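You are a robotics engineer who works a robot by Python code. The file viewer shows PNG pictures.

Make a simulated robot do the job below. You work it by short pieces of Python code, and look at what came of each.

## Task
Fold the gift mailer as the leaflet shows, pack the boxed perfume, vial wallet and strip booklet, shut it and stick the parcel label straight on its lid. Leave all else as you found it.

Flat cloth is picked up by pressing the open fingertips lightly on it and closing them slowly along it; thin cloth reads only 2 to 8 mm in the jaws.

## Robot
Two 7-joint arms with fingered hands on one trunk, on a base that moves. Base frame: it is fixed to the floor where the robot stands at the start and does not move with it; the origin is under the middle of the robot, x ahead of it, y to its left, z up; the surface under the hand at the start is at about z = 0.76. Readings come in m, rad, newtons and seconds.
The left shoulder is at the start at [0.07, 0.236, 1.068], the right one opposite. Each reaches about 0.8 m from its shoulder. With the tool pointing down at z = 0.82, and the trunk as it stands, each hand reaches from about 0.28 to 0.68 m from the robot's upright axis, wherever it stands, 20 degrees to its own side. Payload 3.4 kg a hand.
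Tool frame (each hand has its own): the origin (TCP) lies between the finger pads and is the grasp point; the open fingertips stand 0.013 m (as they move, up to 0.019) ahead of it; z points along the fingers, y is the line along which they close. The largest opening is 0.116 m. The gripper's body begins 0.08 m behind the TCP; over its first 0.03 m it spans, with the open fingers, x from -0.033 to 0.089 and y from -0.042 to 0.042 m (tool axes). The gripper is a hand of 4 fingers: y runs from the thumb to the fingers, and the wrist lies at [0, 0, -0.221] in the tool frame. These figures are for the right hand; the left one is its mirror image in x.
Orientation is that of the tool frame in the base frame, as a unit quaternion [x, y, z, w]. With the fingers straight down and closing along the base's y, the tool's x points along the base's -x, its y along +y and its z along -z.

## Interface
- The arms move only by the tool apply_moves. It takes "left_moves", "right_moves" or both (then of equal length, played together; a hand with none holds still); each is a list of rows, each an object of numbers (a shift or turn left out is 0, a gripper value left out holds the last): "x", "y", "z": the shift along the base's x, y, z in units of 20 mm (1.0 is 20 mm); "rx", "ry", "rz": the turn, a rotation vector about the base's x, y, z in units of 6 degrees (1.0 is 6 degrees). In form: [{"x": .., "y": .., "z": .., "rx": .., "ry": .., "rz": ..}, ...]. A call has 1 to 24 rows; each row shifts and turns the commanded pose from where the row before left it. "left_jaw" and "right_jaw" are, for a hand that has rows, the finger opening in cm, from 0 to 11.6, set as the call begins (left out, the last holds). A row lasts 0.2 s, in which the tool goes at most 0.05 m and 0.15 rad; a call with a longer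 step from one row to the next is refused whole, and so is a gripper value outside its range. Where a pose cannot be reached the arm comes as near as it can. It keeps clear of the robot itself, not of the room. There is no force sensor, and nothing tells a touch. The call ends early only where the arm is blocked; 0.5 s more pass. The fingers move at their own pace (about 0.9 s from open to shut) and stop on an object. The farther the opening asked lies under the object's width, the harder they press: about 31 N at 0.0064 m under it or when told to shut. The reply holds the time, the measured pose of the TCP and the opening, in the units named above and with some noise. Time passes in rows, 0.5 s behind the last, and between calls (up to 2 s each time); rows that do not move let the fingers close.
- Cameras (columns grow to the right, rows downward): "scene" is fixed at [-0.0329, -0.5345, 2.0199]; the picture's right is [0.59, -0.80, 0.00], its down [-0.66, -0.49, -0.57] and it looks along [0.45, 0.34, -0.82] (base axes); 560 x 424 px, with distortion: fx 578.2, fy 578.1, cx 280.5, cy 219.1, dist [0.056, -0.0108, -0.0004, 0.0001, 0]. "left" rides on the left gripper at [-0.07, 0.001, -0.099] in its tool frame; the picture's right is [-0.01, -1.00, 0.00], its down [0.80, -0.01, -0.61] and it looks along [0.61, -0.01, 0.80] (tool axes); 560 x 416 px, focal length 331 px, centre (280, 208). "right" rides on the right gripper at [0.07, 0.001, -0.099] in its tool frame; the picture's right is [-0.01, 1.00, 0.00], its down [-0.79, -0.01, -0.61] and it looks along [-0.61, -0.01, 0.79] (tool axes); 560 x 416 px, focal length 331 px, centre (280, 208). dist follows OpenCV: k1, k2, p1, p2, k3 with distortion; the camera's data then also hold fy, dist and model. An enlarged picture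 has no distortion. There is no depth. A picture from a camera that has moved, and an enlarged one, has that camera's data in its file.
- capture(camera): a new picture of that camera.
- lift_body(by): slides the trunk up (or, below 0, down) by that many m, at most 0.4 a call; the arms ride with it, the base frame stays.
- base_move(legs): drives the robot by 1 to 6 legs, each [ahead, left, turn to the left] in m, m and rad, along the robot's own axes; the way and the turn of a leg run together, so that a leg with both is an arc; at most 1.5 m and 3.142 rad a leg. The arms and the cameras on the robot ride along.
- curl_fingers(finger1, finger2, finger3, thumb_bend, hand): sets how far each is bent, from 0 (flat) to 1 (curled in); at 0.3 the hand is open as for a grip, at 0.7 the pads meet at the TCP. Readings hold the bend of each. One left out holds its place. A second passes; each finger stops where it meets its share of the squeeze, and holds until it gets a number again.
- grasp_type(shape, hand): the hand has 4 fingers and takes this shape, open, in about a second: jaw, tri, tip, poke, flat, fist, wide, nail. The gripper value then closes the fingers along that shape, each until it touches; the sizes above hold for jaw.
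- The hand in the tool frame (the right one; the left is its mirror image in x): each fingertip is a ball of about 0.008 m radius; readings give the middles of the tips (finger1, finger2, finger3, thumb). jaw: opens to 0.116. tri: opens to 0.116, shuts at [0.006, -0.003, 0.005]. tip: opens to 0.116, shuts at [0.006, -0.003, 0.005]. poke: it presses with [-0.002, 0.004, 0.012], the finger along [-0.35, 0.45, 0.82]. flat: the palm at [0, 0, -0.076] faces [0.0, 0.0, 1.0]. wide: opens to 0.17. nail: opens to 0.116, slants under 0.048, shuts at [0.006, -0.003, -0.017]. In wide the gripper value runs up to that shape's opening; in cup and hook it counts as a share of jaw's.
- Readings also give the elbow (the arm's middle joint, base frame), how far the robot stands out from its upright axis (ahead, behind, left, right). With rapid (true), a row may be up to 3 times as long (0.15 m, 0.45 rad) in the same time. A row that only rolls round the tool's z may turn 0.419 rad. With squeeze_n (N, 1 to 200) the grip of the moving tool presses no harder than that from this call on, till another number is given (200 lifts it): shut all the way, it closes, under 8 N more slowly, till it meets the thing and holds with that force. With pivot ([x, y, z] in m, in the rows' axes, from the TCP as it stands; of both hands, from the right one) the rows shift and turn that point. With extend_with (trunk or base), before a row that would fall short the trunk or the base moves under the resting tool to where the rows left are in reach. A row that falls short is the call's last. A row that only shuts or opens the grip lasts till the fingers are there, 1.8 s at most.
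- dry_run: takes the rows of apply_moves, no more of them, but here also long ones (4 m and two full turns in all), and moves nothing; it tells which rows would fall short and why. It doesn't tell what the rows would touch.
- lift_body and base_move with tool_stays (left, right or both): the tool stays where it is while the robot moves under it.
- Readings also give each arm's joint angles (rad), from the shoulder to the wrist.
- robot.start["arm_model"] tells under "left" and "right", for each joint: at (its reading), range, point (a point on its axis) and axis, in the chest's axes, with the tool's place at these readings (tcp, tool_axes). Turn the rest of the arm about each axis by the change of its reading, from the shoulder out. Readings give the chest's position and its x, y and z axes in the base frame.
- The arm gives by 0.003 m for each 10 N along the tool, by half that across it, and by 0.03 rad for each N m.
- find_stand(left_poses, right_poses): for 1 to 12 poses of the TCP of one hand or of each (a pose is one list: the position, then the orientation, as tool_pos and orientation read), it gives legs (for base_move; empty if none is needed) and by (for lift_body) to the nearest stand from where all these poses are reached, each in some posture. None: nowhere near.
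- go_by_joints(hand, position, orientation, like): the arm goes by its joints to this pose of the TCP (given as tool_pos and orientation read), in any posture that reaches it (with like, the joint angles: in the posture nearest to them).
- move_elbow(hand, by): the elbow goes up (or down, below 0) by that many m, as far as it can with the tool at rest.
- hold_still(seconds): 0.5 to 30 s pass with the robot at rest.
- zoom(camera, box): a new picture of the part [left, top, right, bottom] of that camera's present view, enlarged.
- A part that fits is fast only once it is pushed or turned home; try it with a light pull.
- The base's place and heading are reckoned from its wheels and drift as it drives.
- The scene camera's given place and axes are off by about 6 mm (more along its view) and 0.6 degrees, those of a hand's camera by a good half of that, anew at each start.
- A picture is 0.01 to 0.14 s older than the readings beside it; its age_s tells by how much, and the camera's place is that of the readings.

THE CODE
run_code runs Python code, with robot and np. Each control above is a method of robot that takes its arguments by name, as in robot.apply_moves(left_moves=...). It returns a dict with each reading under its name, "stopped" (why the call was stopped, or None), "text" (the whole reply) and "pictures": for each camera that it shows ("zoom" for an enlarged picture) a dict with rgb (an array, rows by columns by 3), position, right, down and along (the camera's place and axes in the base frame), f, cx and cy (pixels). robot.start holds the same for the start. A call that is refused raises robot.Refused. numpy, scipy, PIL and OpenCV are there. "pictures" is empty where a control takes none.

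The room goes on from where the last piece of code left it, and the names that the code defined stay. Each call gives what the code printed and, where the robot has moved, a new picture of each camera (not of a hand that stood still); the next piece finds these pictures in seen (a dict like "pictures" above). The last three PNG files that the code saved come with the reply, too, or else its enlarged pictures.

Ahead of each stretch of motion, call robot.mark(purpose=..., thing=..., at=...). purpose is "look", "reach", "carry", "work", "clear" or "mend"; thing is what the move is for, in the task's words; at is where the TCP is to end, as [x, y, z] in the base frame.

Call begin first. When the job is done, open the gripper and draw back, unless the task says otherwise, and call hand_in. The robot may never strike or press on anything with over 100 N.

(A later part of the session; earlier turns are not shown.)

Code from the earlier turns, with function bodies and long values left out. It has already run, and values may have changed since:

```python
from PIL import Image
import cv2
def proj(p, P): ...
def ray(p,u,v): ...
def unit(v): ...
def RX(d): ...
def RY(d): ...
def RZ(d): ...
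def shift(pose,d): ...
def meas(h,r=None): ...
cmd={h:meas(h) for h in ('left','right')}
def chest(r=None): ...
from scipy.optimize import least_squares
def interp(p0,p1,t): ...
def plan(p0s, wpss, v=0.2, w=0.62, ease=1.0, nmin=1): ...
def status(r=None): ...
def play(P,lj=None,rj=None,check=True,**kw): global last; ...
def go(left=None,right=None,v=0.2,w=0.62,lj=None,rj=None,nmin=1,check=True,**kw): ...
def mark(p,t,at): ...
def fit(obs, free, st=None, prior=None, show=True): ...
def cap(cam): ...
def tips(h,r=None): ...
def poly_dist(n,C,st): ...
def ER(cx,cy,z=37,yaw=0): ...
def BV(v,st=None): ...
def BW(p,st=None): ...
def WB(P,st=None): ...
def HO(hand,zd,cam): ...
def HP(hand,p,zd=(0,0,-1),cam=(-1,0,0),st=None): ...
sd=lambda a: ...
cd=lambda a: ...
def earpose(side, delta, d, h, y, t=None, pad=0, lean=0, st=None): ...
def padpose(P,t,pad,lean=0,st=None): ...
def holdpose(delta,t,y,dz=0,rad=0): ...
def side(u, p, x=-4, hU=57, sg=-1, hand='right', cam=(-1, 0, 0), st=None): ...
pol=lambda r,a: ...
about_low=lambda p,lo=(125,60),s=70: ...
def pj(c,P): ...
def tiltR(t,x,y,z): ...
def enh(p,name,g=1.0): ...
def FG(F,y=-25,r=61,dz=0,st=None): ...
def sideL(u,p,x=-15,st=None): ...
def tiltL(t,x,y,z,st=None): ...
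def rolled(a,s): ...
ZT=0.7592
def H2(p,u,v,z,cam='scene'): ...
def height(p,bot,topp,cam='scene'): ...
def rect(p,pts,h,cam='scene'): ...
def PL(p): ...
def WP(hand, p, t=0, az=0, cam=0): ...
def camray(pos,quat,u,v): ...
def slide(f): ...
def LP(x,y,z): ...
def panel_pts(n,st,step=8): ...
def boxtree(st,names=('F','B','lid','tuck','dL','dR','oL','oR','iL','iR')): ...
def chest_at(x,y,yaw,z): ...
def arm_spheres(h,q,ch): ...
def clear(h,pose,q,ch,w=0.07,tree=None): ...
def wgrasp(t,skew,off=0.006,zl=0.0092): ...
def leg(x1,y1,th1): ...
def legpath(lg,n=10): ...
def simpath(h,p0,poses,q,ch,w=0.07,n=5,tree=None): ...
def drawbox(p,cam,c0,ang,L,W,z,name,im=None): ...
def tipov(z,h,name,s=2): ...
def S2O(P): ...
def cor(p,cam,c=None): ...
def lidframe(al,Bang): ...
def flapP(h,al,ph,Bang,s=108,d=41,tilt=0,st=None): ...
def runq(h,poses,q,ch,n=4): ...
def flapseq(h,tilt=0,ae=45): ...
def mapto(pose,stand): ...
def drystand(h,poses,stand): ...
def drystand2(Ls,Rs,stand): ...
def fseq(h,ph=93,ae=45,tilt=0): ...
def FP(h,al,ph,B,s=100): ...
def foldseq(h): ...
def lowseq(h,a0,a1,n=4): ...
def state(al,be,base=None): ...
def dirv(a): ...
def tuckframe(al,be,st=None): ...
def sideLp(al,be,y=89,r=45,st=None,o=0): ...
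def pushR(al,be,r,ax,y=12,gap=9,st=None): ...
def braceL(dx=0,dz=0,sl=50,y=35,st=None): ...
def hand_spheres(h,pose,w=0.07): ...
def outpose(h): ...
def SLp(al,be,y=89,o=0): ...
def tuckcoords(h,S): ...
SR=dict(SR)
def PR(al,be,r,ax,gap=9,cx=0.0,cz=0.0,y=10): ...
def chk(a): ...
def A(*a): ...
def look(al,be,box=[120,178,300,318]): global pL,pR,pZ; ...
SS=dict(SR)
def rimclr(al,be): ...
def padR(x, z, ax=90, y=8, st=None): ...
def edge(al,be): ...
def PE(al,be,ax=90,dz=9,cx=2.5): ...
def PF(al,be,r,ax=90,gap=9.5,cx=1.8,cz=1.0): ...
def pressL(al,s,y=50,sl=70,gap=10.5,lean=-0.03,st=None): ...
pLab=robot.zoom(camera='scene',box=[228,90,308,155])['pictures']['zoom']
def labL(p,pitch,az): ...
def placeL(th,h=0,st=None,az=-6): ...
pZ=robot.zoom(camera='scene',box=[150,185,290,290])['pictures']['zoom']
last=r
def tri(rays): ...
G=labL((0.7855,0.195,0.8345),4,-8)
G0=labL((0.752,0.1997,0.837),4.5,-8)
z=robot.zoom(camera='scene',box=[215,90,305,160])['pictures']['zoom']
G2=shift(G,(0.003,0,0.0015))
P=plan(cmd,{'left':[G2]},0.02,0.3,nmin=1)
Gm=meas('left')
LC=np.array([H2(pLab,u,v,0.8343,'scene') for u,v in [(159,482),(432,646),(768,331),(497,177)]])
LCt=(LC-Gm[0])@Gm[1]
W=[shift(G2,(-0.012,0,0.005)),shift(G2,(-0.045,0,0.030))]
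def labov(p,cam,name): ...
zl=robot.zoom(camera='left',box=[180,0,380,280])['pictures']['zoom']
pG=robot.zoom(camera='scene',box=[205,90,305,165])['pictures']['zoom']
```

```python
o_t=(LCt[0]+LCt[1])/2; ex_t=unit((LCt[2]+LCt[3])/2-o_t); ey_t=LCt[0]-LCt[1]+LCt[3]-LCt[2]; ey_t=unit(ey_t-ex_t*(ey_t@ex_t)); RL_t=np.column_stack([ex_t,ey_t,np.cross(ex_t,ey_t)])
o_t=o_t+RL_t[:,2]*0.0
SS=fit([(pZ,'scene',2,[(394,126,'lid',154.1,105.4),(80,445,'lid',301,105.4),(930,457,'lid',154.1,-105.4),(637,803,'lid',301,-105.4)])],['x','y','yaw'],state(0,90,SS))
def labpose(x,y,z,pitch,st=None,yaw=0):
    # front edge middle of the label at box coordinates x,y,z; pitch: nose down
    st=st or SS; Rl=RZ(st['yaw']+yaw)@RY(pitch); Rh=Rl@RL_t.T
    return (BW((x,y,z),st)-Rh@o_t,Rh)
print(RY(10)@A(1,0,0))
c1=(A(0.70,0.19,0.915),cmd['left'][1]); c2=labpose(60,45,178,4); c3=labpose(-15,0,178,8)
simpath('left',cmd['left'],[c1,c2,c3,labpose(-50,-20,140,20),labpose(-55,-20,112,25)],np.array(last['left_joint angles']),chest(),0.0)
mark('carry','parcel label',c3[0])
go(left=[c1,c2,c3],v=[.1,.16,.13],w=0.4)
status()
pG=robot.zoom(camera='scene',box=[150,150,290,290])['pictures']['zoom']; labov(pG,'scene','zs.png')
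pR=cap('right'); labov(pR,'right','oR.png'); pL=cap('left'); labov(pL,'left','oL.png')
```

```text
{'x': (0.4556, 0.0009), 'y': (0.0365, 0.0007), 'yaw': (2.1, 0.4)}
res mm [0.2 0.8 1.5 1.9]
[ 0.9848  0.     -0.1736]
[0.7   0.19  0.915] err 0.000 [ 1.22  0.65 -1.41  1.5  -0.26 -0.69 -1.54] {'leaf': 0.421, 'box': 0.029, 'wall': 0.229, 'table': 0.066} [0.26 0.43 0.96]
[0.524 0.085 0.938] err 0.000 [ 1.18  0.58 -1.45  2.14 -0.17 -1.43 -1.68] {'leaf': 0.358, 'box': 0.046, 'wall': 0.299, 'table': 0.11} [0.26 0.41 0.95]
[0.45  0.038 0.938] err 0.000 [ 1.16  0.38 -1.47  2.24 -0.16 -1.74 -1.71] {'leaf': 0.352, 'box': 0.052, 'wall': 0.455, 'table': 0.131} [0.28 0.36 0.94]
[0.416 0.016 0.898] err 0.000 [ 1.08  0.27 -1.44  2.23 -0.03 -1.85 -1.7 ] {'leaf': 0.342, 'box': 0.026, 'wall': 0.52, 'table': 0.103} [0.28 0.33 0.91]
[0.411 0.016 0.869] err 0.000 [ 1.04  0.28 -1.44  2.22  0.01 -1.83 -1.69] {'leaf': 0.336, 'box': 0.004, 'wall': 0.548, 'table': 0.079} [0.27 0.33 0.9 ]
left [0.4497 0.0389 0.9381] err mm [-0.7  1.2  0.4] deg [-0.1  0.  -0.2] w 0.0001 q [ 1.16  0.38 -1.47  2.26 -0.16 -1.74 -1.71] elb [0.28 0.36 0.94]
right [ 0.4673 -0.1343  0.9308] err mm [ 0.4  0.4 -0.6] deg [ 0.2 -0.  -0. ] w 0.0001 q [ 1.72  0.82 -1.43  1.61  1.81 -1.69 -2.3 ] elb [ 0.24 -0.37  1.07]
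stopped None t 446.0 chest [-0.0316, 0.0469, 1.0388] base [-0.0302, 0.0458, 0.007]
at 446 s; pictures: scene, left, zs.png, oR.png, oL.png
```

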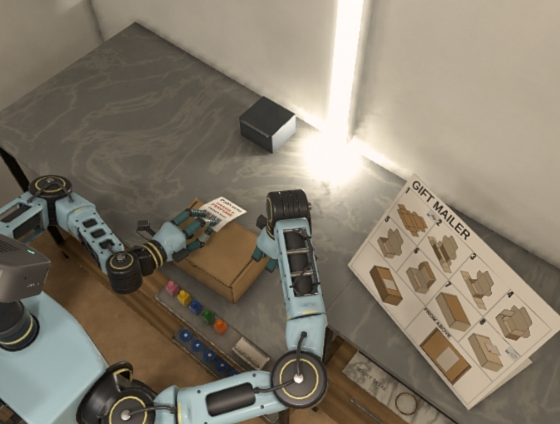

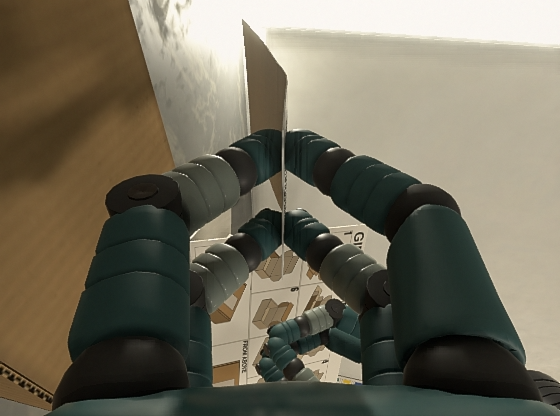

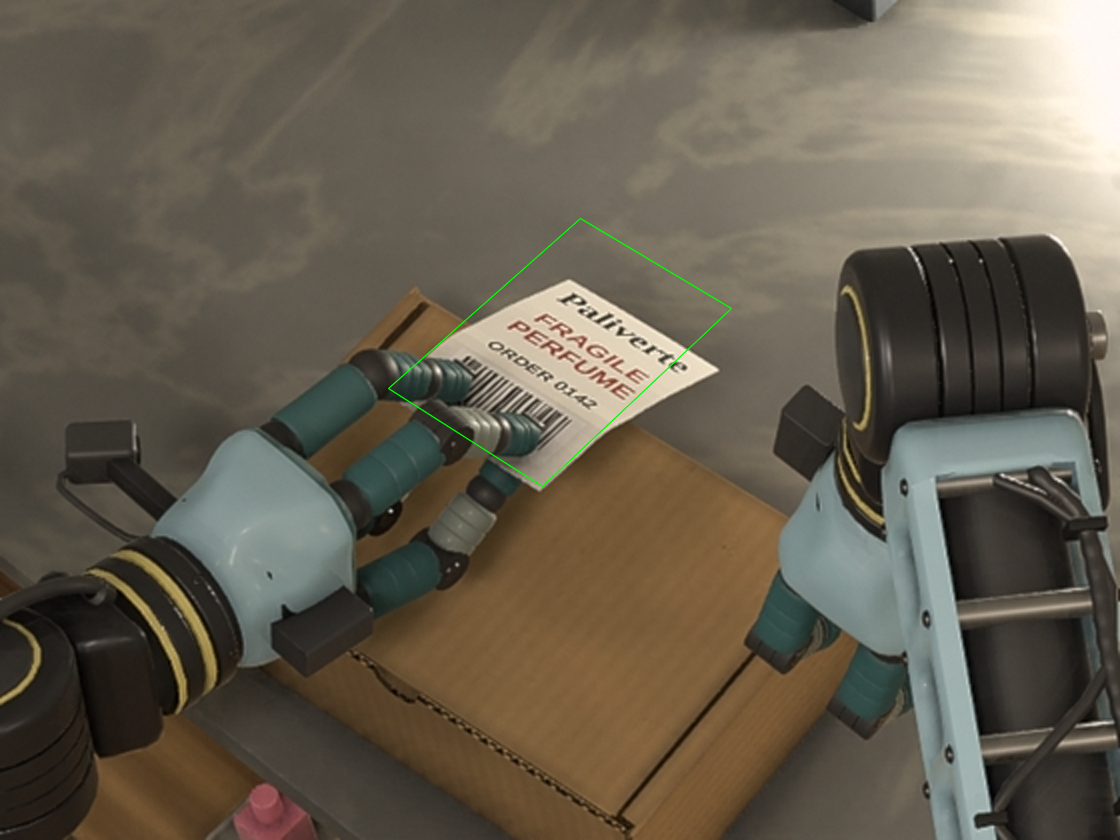

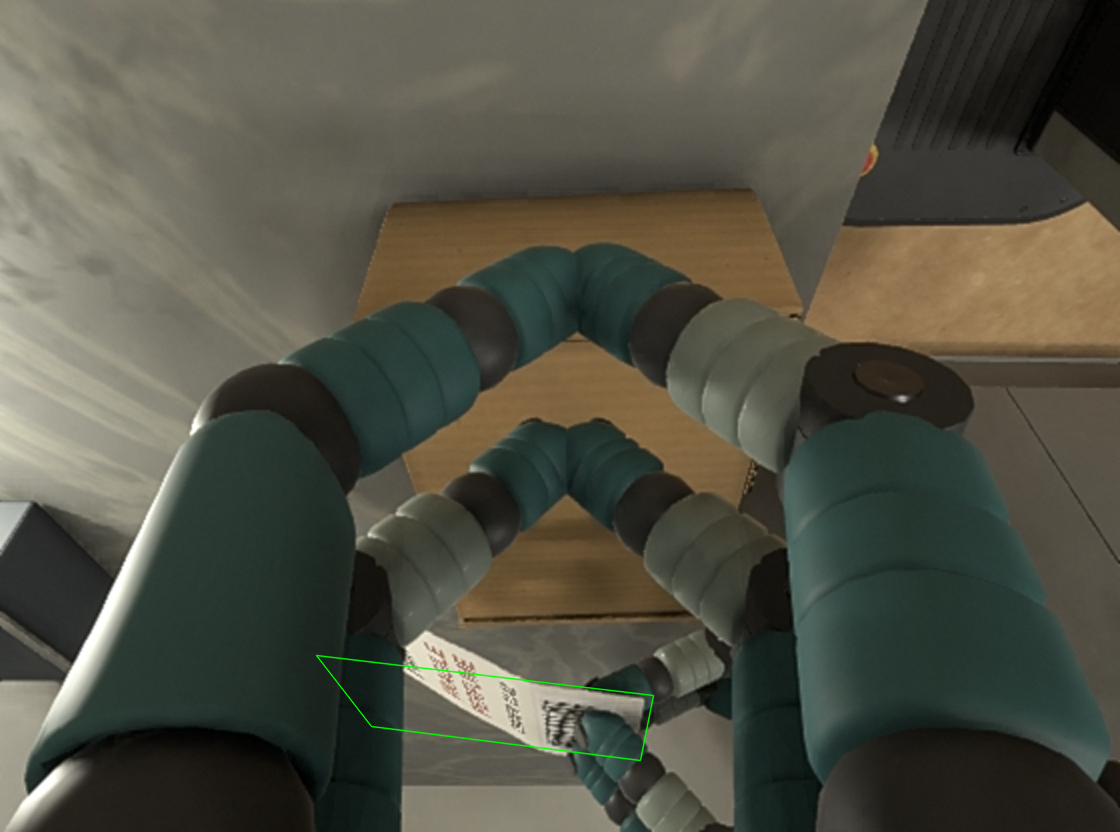

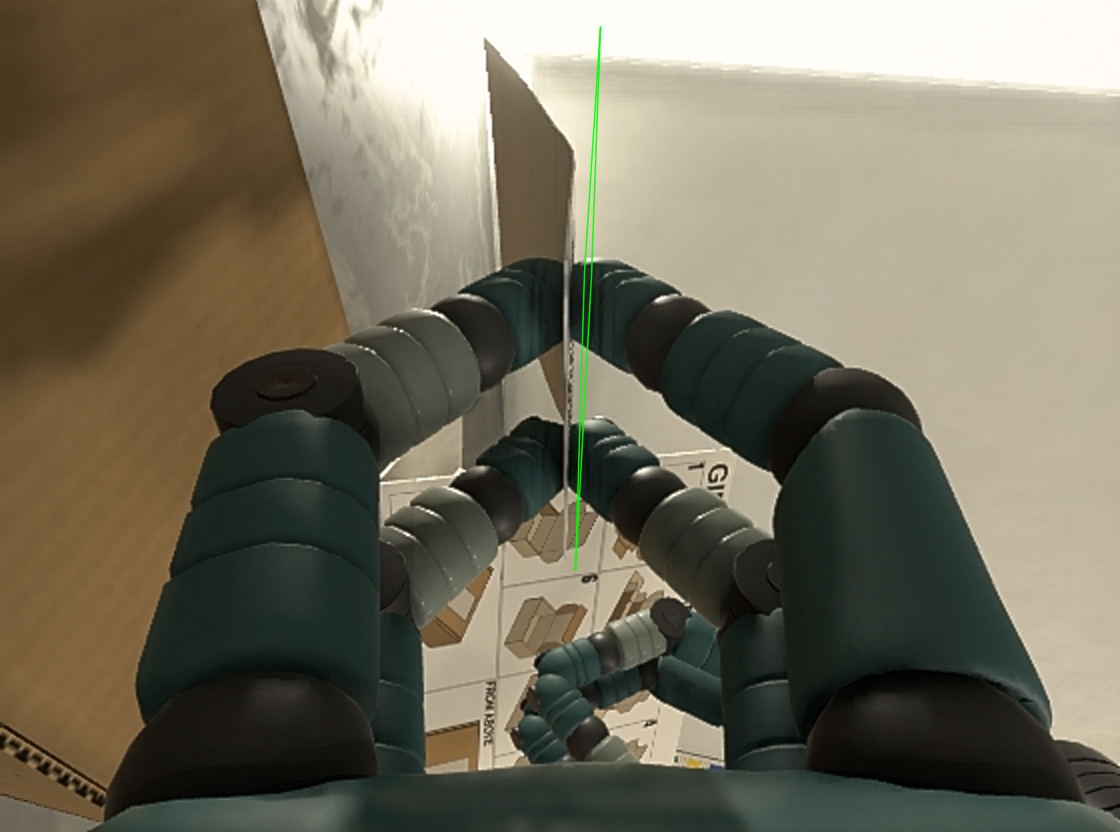

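```python
pA=robot.zoom(camera='scene',box=[192,186,256,238])['pictures']['zoom']; Image.fromarray(cv2.resize(pA['rgb'],None,fx=2,fy=2,interpolation=cv2.INTER_CUBIC)).save('za.png')
pB=robot.zoom(camera='scene',box=[170,215,285,305])['pictures']['zoom']; Image.fromarray(cv2.resize(pB['rgb'],None,fx=2,fy=2,interpolation=cv2.INTER_CUBIC)).save('zb.png')
pC=robot.zoom(camera='left',box=[200,0,360,140])['pictures']['zoom']; Image.fromarray(cv2.resize(pC['rgb'],None,fx=2,fy=2,interpolation=cv2.INTER_CUBIC)).save('zc.png')
```

```text
at 446 s; pictures: za.png, zb.png, zc.png
```

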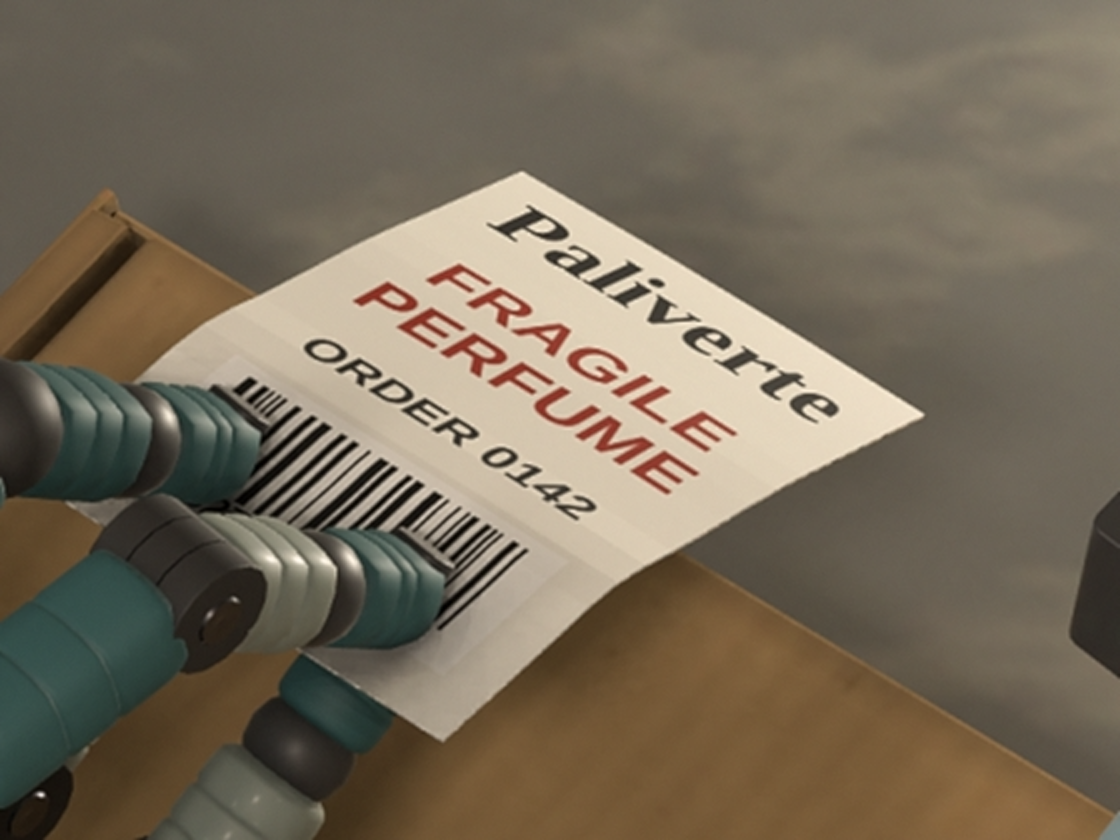

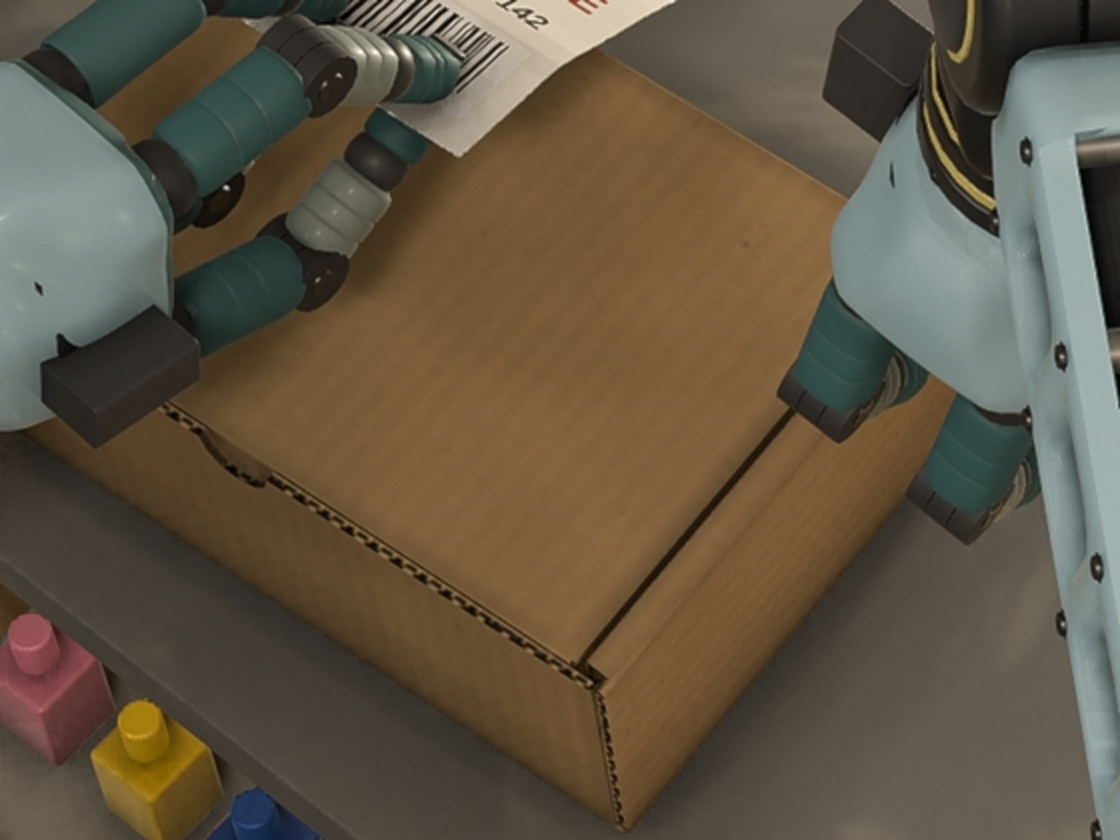

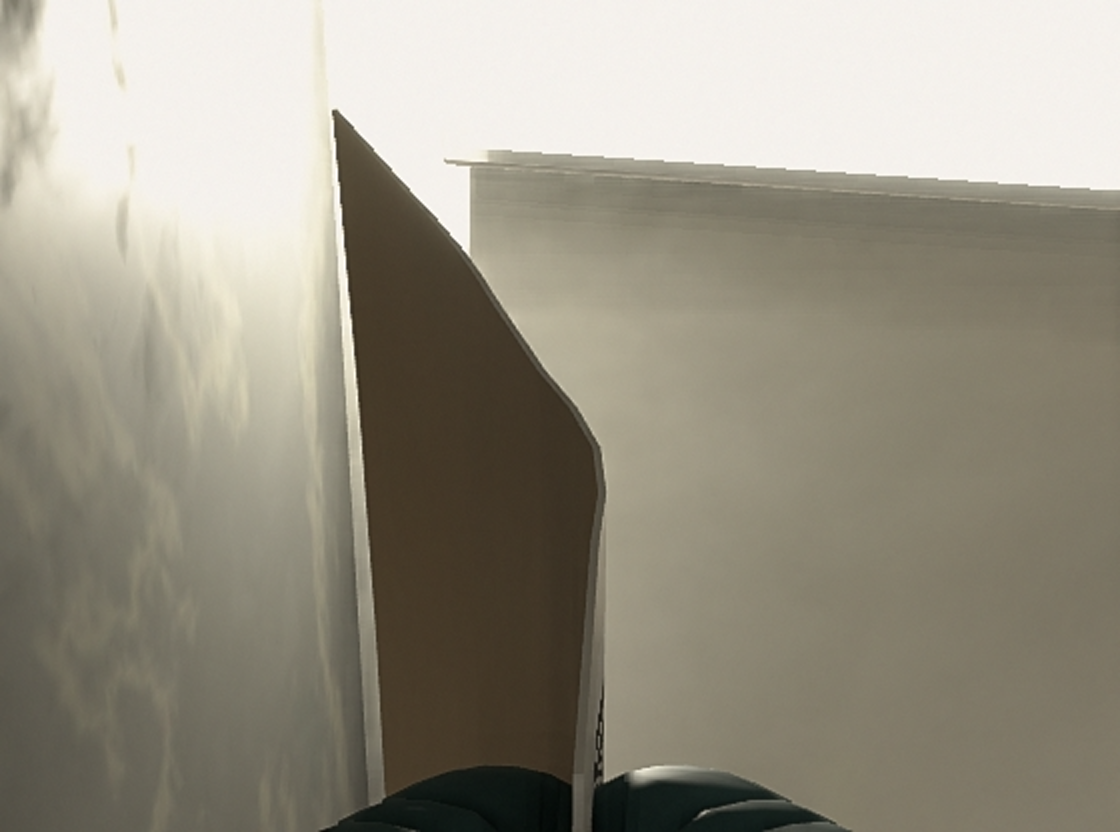

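```python
def labpt(x,s,w):
    # x: ox,oy,oz,yaw,roll,p1,p2,p3 ; s along (mm), w across
    p=np.zeros(3); r_=s
    for a in x[5:8]:
        d=min(r_,116/3); p=p+d*A(cd(a),0,-sd(a)); r_-=d
        if r_<=0: break
    return x[:3]+RZ(x[3])@RX(x[4])@(p+A(0,w,0))/1000
ob=[(pA,'scene',522,171,116,38),(pA,'scene',924,414,116,-38),(pA,'scene',442,742,0,-38),(pA,'scene',66,503,0,38),(pA,'scene',203,324,38.7,38),(pA,'scene',612,587,38.7,-38),(pA,'scene',360,243,77.3,38),
    (pC,'left',335,110,116,38),(pC,'left',462,250,77.3,38),(pC,'left',598,448,38.7,38),(pL,'left',566,570,0,-38)]
rs=[(ray(cor(p,c),u/2,v/2),s,w) for p,c,u,v,s,w in ob]
def res(x):
    out=[]
    for (o,d),s,w in rs: X=labpt(x,s,w); out.append((X-o)-d*((X-o)@d))
    return np.array(out)
x0=np.r_[BW((-15,0,178),SS),2,0,9,30,35]
s_=least_squares(lambda x:res(x).ravel()*1000,x0,x_scale=[.001]*3+[1]*5); XL=s_.x
print(XL.round(4),np.linalg.norm(res(XL),axis=1).round(4)*1000)
obB=[(pA,'scene',2,[(140,222,'lid',154.1,-105.4,154.1,105.4),(700,566,'lid',154.1,-105.4,154.1,105.4),(1080,793,'lid',154.1,-105.4,154.1,105.4)]),
     (pB,'scene',2,[(820,181,'lid',154.1,-105.4,154.1,105.4),(290,474,'lid',301,-105.4,301,105.4),(577,661,'lid',301,-105.4),(786,412,'lid',154.1,-105.4,301,-105.4)])]
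SS=fit(obB,['x','y','yaw'],state(0,90,SS))
def ang(p,a,b,z):
    d=H2(p,*a,z,'scene')-H2(p,*b,z,'scene'); return np.degrees(np.arctan2(d[1],d[0]))
print('back edge',ang(pA,(140,222),(1080,793),0.84)-90,'front rim',ang(pB,(170,404),(590,682),0.839)-90,'right side',ang(pB,(790,415),(585,660),0.84),'bottom',ang(pB,(30,437),(620,828),ZT)-90)
print('label far',ang(pA,(522,171),(924,414),0.89)-90,'front',ang(pA,(66,503),(442,742),0.938)-90)
print('origin in box',WB(XL[:3],SS),'far',WB(labpt(XL,116,0),SS), 'model origin',WB(meas('left')[0]+meas('left')[1]@o_t,SS))
```

```text
[ 0.438   0.0365  0.9353  2.2102 -0.735   6.7125 26.9232 30.763 ] [0.4 1.1 1.3 5.6 0.7 2.1 1.5 1.2 0.5 1.3 1.6]
{'x': (0.4559, 0.0006), 'y': (0.0365, 0.0009), 'yaw': (2.2, 0.4)}
res mm [0.2 0.5 0.2 0.2 0.1 0.2 0.1]
back edge 2.0653478706059616 front rim 1.8307162276273203 right side 2.4516130698440395 bottom 2.1777320487559706
label far 1.6512970317820788 front 1.5189855285425438
origin in box [-17.9317   0.6934 175.2359] far [ 88.1715   0.1585 133.434 ] model origin [-15.9535   1.336  178.4185]
at 446 s; pictures: none, as the robot has not moved
```

```python
SS.update(yaw=2.15); BOX=boxtree(state(0,90,SS))
def LP(x,z,pitch): return labpose(x+1.0,-20.5,z+2.0,pitch,yaw=0.2)
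La=LP(-39,145,17); Lb=LP(-39.5,139,17.5); Lc=LP(-46,126,24); Ld=LP(-49.5,116,30)
q=simpath('left',cmd['left'],[La,Lb,Lc,Ld,shift(Ld,(-0.02,0,0.008))],np.array(last['left_joint angles']),chest(),0.0)
mark('carry','parcel label',La[0])
go(left=[La],v=0.07,w=0.3)
status()
pA=robot.zoom(camera='scene',box=[172,200,268,280])['pictures']['zoom']
def tgt(p,cam,st,name):
    im=cv2.resize(p['rgb'],None,fx=2,fy=2,interpolation=cv2.INTER_CUBIC).copy()
    C=np.array([BW((x,y,81),st) for x,y in [(59.5,18),(59.5,-58),(-56.5,-58),(-56.5,18)]])
    cv2.polylines(im,[np.round(proj(cor(p,cam),C)*2).astype(np.int32)],True,(0,255,0),1,cv2.LINE_AA); Image.fromarray(im).save(name)
tgt(pA,'scene',SS,'za.png')
pL=cap('left'); pC=robot.zoom(camera='left',box=[150,0,350,150])['pictures']['zoom']; tgt(pC,'left',SS,'zc.png')
```

```text
[0.428 0.016 0.905] err 0.000 [ 1.1   0.28 -1.45  2.2  -0.06 -1.81 -1.71] {'leaf': 0.337, 'box': 0.028, 'wall': 0.517, 'table': 0.108} [0.28 0.33 0.92]
[0.428 0.016 0.899] err 0.000 [ 1.09  0.28 -1.46  2.2  -0.07 -1.81 -1.7 ] {'leaf': 0.335, 'box': 0.023, 'wall': 0.535, 'table': 0.102} [0.28 0.33 0.92]
[0.421 0.016 0.885] err 0.000 [ 1.06  0.27 -1.41  2.2   0.04 -1.82 -1.71] {'leaf': 0.335, 'box': 0.018, 'wall': 0.536, 'table': 0.094} [0.27 0.33 0.91]
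[0.417 0.016 0.874] err 0.000 [ 1.04  0.26 -1.35  2.18  0.14 -1.83 -1.73] {'leaf': 0.333, 'box': 0.012, 'wall': 0.542, 'table': 0.088} [0.27 0.33 0.91]
[0.397 0.016 0.882] err 0.000 [ 1.04  0.24 -1.36  2.24  0.13 -1.91 -1.71] {'leaf': 0.336, 'box': 0.014, 'wall': 0.549, 'table': 0.09} [0.27 0.32 0.91]
left [0.4282 0.0149 0.9063] err mm [-0.1 -1.4  1.1] deg [ 0.1  0.1 -0.1] w 0.0001 q [ 1.1   0.27 -1.45  2.21 -0.06 -1.83 -1.71] elb [0.28 0.33 0.92]
right [ 0.4663 -0.1348  0.9308] err mm [-0.6 -0.1 -0.6] deg [ 0.2 -0.  -0. ] w 0.0001 q [ 1.72  0.82 -1.43  1.61  1.81 -1.69 -2.3 ] elb [ 0.24 -0.37  1.07]
stopped None t 447.5 chest [-0.0316, 0.0468, 1.0388] base [-0.0302, 0.0458, 0.007]
at 448 s; pictures: scene, left, za.png, zc.png
```

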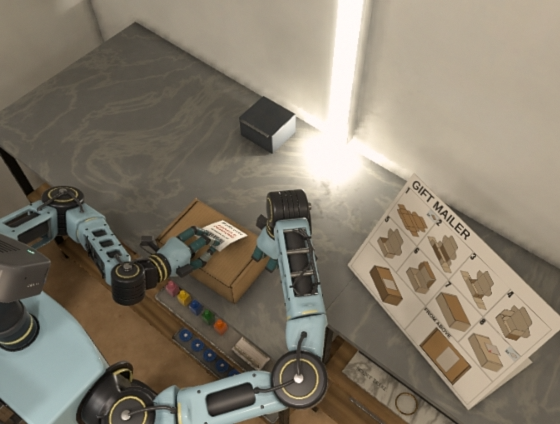

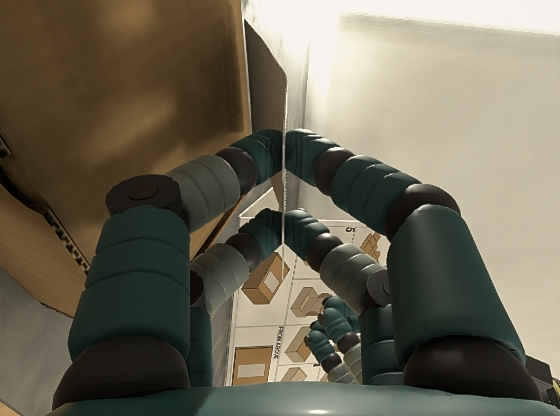

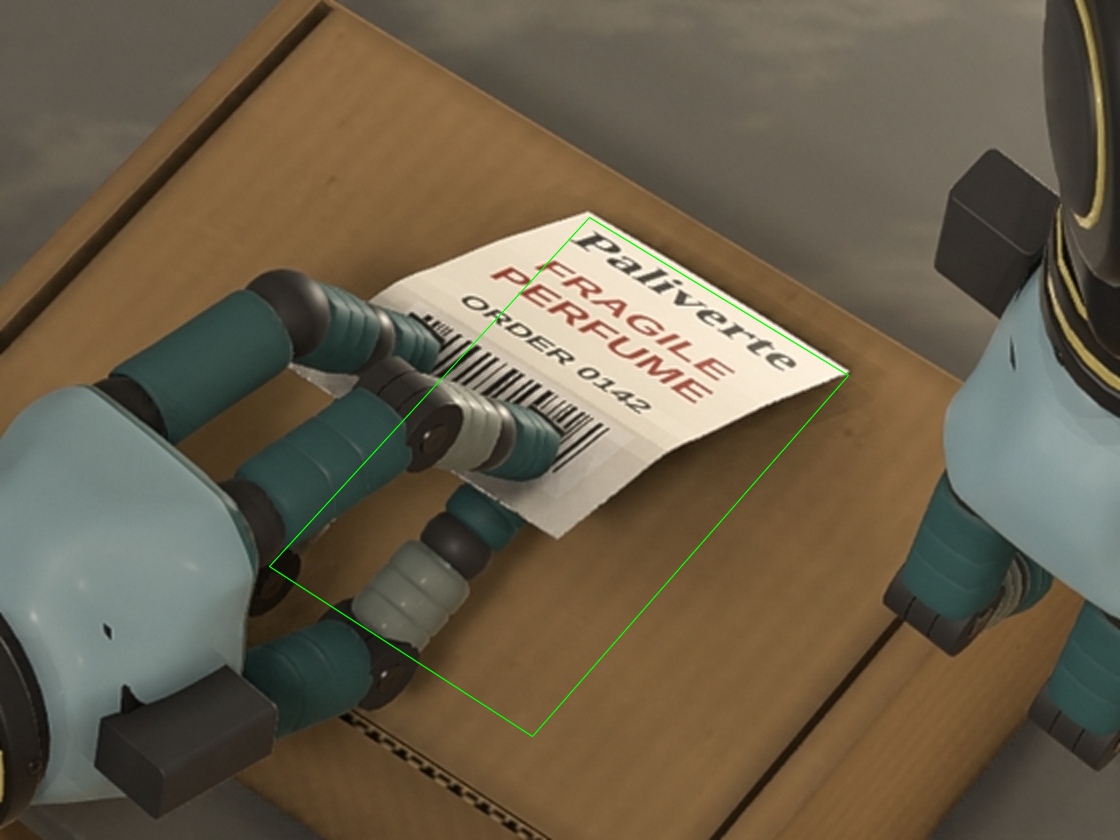

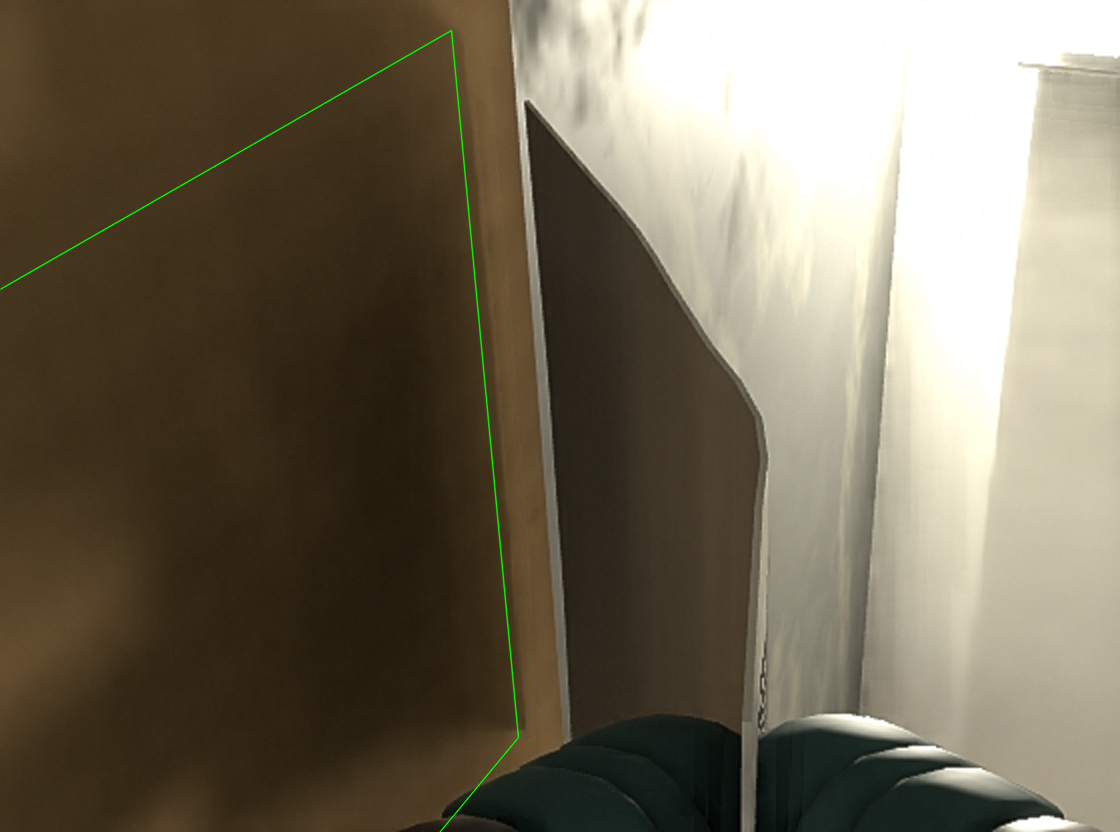

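```python
X,e_=tri([ray(cor(pA,'scene'),587/2,211/2),ray(cor(pC,'left'),526/2,101/2)]); print('far left',WB(X,SS).round(1),e_)
zf=X[2]; Xr=H2(pA,849,372,zf,'scene'); print('far right',WB(Xr,SS).round(1), 'yaw',ang(pA,(587,211),(849,372),zf)-90, 'box back',ang(pA,(340,7),(955,378),0.84)-90)
print('front right',WB(H2(pA,557,538,0.76+0.144,'scene'),SS).round(1))
```

```text
far left [55.7 14.3 90.4] [0.5, 0.5]
far right [ 55.8 -61.8  90.4] yaw 1.9303084767724386 box back 2.2508352337071926
front right [-39.7 -58.7 143.9]
at 448 s; pictures: none, as the robot has not moved
```

```python
def LP(x,z,pitch): return labpose(x+1.0,-18.5,z+2.0,pitch,yaw=0.45)
WL=[LP(-36.5,135,17.5),LP(-44,125,24),LP(-49,115,30)]
SR.update(x=.4595,y=.039,yaw=1.8)
def RPp(x,y,z,lean=10): return HP('right',A(x,y,z)+5*dirv(90-lean),-dirv(90-lean),(0,-1,0),SR)
Rt=RPp(44,-20,108)
WR=[interp(cmd['right'],shift(Rt,(0,0,0.035)),0.35),interp(cmd['right'],shift(Rt,(0,0,0.02)),0.78),Rt]
qr=simpath('right',cmd['right'],WR+[RPp(44,-20,90)],np.array(last['right_joint angles']),chest(),0.0)
def gapLR(pl,pr,wl=0.0,wr=0.0):
    C1,r1=hand_spheres('left',pl,wl); C2,r2=hand_spheres('right',pr,wr)
    return float((np.linalg.norm(C1[:,None]-C2[None],axis=2)-r1[:,None]-r2[None]).min())
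print([round(gapLR(a,b),3) for a,b in zip(WL,WR)],gapLR(WL[-1],RPp(44,-20,90)),gapLR(WL[-1],RPp(44,-20,90),0.03))
mark('carry','parcel label',WL[-1][0])
P=plan(cmd,{'left':WL,'right':WR},[.1,.11,.06],0.3)
print(len(P['left']))
play(P,lj=0,rj=0)
status()
pR=cap('right'); tgt(pR,'right',SR,'oR.png')
pA=robot.zoom(camera='scene',box=[172,200,268,280])['pictures']['zoom']; tgt(pA,'scene',SS,'za.png')
pC=robot.zoom(camera='left',box=[150,0,420,200])['pictures']['zoom']; tgt(pC,'left',SS,'zc.png')
```

```text
[ 0.48  -0.08   0.923] err 0.000 [ 1.73  0.57 -1.47  1.41  1.8  -1.73 -2.27] {'leaf': 0.223, 'box': 0.07, 'wall': 0.428, 'table': 0.148} [ 0.28 -0.31  1.08]
[ 0.497 -0.014  0.901] err 0.000 [ 1.71  0.25 -1.52  1.08  1.78 -1.77 -2.3 ] {'leaf': 0.241, 'box': 0.048, 'wall': 0.395, 'table': 0.127} [ 0.31 -0.23  1.08]
[0.505 0.02  0.873] err 0.000 [ 1.67  0.05 -1.56  0.83  1.76 -1.77 -2.37] {'leaf': 0.267, 'box': 0.02, 'wall': 0.379, 'table': 0.099} [ 0.31 -0.17  1.07]
[0.505 0.02  0.855] err 0.000 [ 1.64  0.05 -1.58  0.84  1.75 -1.74 -2.37] {'leaf': 0.264, 'box': 0.002, 'wall': 0.379, 'table': 0.081} [ 0.31 -0.17  1.06]
[0.056, 0.029, 0.033] 0.028307184744036193 0.016363011506986914
11
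left [0.4172 0.0174 0.875 ] err mm [-0.3 -0.6  2. ] deg [-0.1  0.3  0.2] w 0.0001 q [ 1.04  0.25 -1.35  2.19  0.13 -1.86 -1.72] elb [0.27 0.33 0.91]
right [0.5047 0.0197 0.8724] err mm [-0.3 -0.7 -0.6] deg [ 0.4  0.2 -0.2] w 0.0001 q [ 1.66  0.08 -1.54  0.88  1.74 -1.78 -2.34] elb [ 0.31 -0.18  1.06]
stopped None t 450.2 chest [-0.0312, 0.0471, 1.037] base [-0.0302, 0.0458, 0.007]
at 450 s; pictures: scene, right, left, oR.png, za.png, zc.png
```

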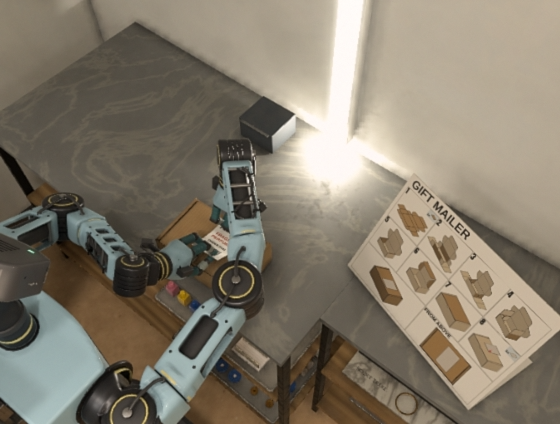

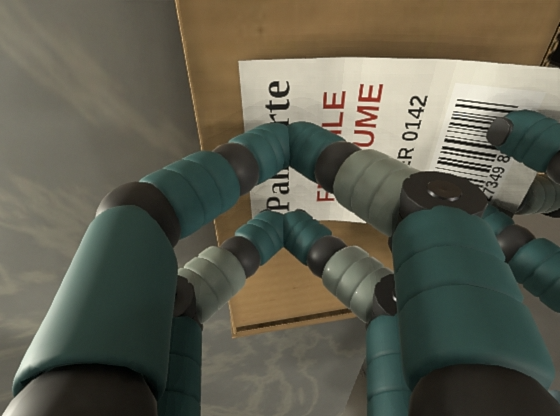

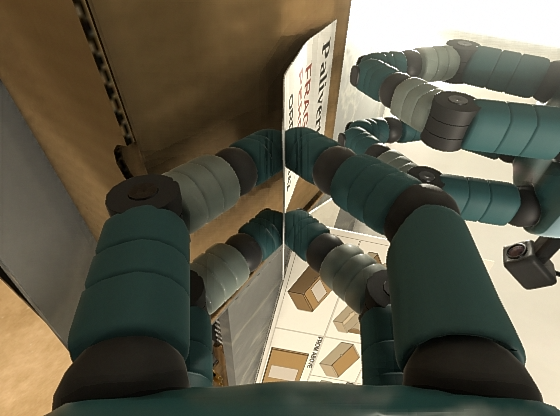

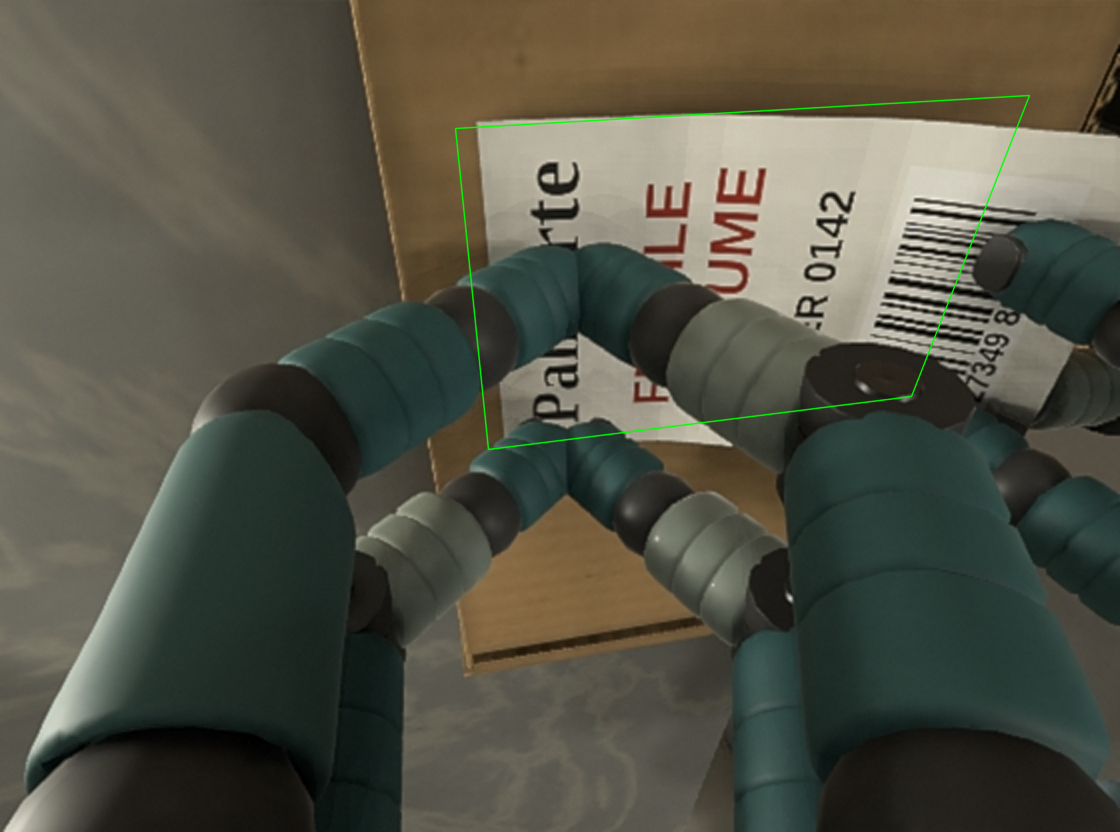

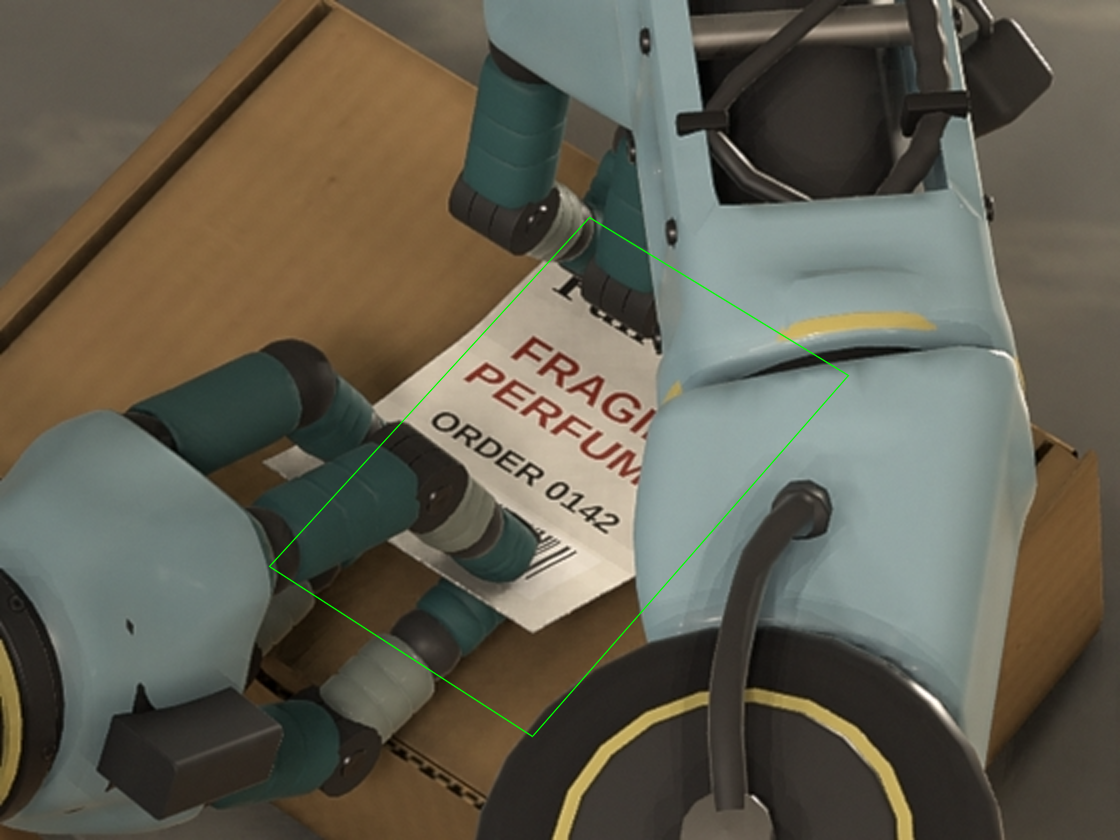

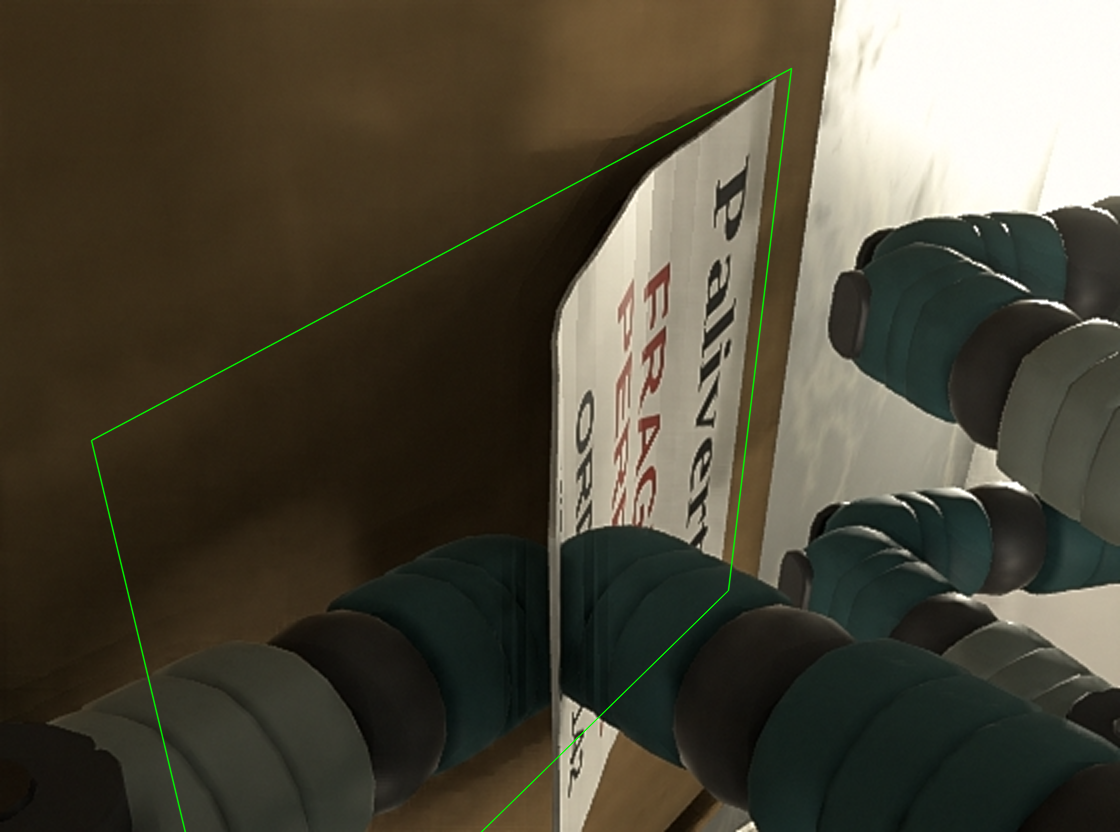

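```python
def subedge(p,a,b,n=25,hw=4,s=1):
    g=cv2.cvtColor(p['rgb'],cv2.COLOR_RGB2LAB).astype(np.float32); a=np.array(a,float); b=np.array(b,float); d=unit(b-a); nn=np.array([-d[1],d[0]]); out=[]
    from scipy.ndimage import map_coordinates
    for t in np.linspace(0,1,n):
        c0=a+(b-a)*t; o=np.arange(-hw,hw+.01,.25); pts=c0+o[:,None]*nn
        prof=np.stack([map_coordinates(g[...,k],[pts[:,1]-.5,pts[:,0]-.5],order=1) for k in range(3)],1)
        gr=np.linalg.norm(np.gradient(prof,axis=0),axis=1); w_=np.clip(gr-0.5*gr.max(),0,None); out.append(c0+nn*(w_@o/w_.sum()))
    return np.array(out)
def onlid(p,cam,pts,st,z=80.7):
    q=cor(p,cam); zz=st['z']+z/1000; out=[]
    for u,v in pts:
        o,d=ray(q,u,v); out.append(WB(o+d*(zz-o[2])/d[2],st)[:2])
    return np.array(out)
E1=onlid(pR,'right',np.vstack([subedge(pR,(239,64),(245,136)),subedge(pR,(250,194),(252,214),8)]),SR)
E2=onlid(pR,'right',np.vstack([subedge(pR,(175,4),(199,145)),subedge(pR,(215,226),(219,243),6),subedge(pR,(228,304),(232,332),8)]),SR)
for E in (E1,E2):
    k=np.polyfit(E[:,1],E[:,0],1); print('x at y=-20',np.polyval(k,-20).round(1),'deg',np.degrees(np.arctan(-k[0])).round(2),'rms',np.std(E[:,0]-np.polyval(k,E[:,1])).round(2),E[:,1].min().round(),E[:,1].max().round())
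print(onlid(pR,'right',[(477/2,122/2),(466/2,675/2),(471/2,654/2)],SR))
print([np.round(WB(p,SR),1) for p in tips('right')])
```

```text
x at y=-20 55.4 deg 0.34 rms 0.1 -58.0 12.0
x at y=-20 73.8 deg 0.18 rms 0.17 -77.0 110.0
[[ 55.534  -58.7738]
 [ 74.4949 116.7633]
 [ 71.7215 105.037 ]]
[array([ 36.6, -39.9, 110.1]), array([ 38.5,  -2.5, 109.9]), array([ 47.5,  -2. , 108.5]), array([ 45.8, -40.1, 108.9])]
at 450 s; pictures: none, as the robot has not moved
```

```python
W=[RPp(42,-20,97,6),RPp(41,-20,87,4)]
print(gapLR(cmd['left'],W[-1],0.03))
mark('work','parcel label',W[-1][0])
P=plan(cmd,{'right':W},[.04,.02],0.3); P['right']+=[W[-1]]*2
play(P)
status(); print([np.round(WB(p,SR),1) for p in tips('right')],last['right_bend'])
pR=cap('right'); tgt(pR,'right',SR,'oR.png')
pC=robot.zoom(camera='left',box=[150,0,420,200])['pictures']['zoom']; tgt(pC,'left',SS,'zc.png')
```

```text
0.00677276269511635
left [0.4171 0.0174 0.8749] err mm [-0.4 -0.6  1.9] deg [-0.   0.2  0.2] w 0.0001 q [ 1.03  0.25 -1.35  2.19  0.13 -1.85 -1.72] elb [0.27 0.33 0.91]
right [0.5014 0.0201 0.8539] err mm [-0.1 -0.2  1.9] deg [ 0.3  0.1 -0.1] w 0.0001 q [ 1.66  0.18 -1.58  1.11  1.7  -1.65 -2.23] elb [ 0.31 -0.21  1.06]
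stopped None t 451.7 chest [-0.0304, 0.0474, 1.0382] base [-0.0302, 0.0458, 0.007]
[array([ 33.6, -39.4,  90.8]), array([35.5, -2. , 90.7]), array([44.6, -1.5, 90.3]), array([ 42.9, -39.6,  90.6])] [0.71, 0.71, 0.72, 0.7]
at 452 s; pictures: scene, right, oR.png, zc.png
```

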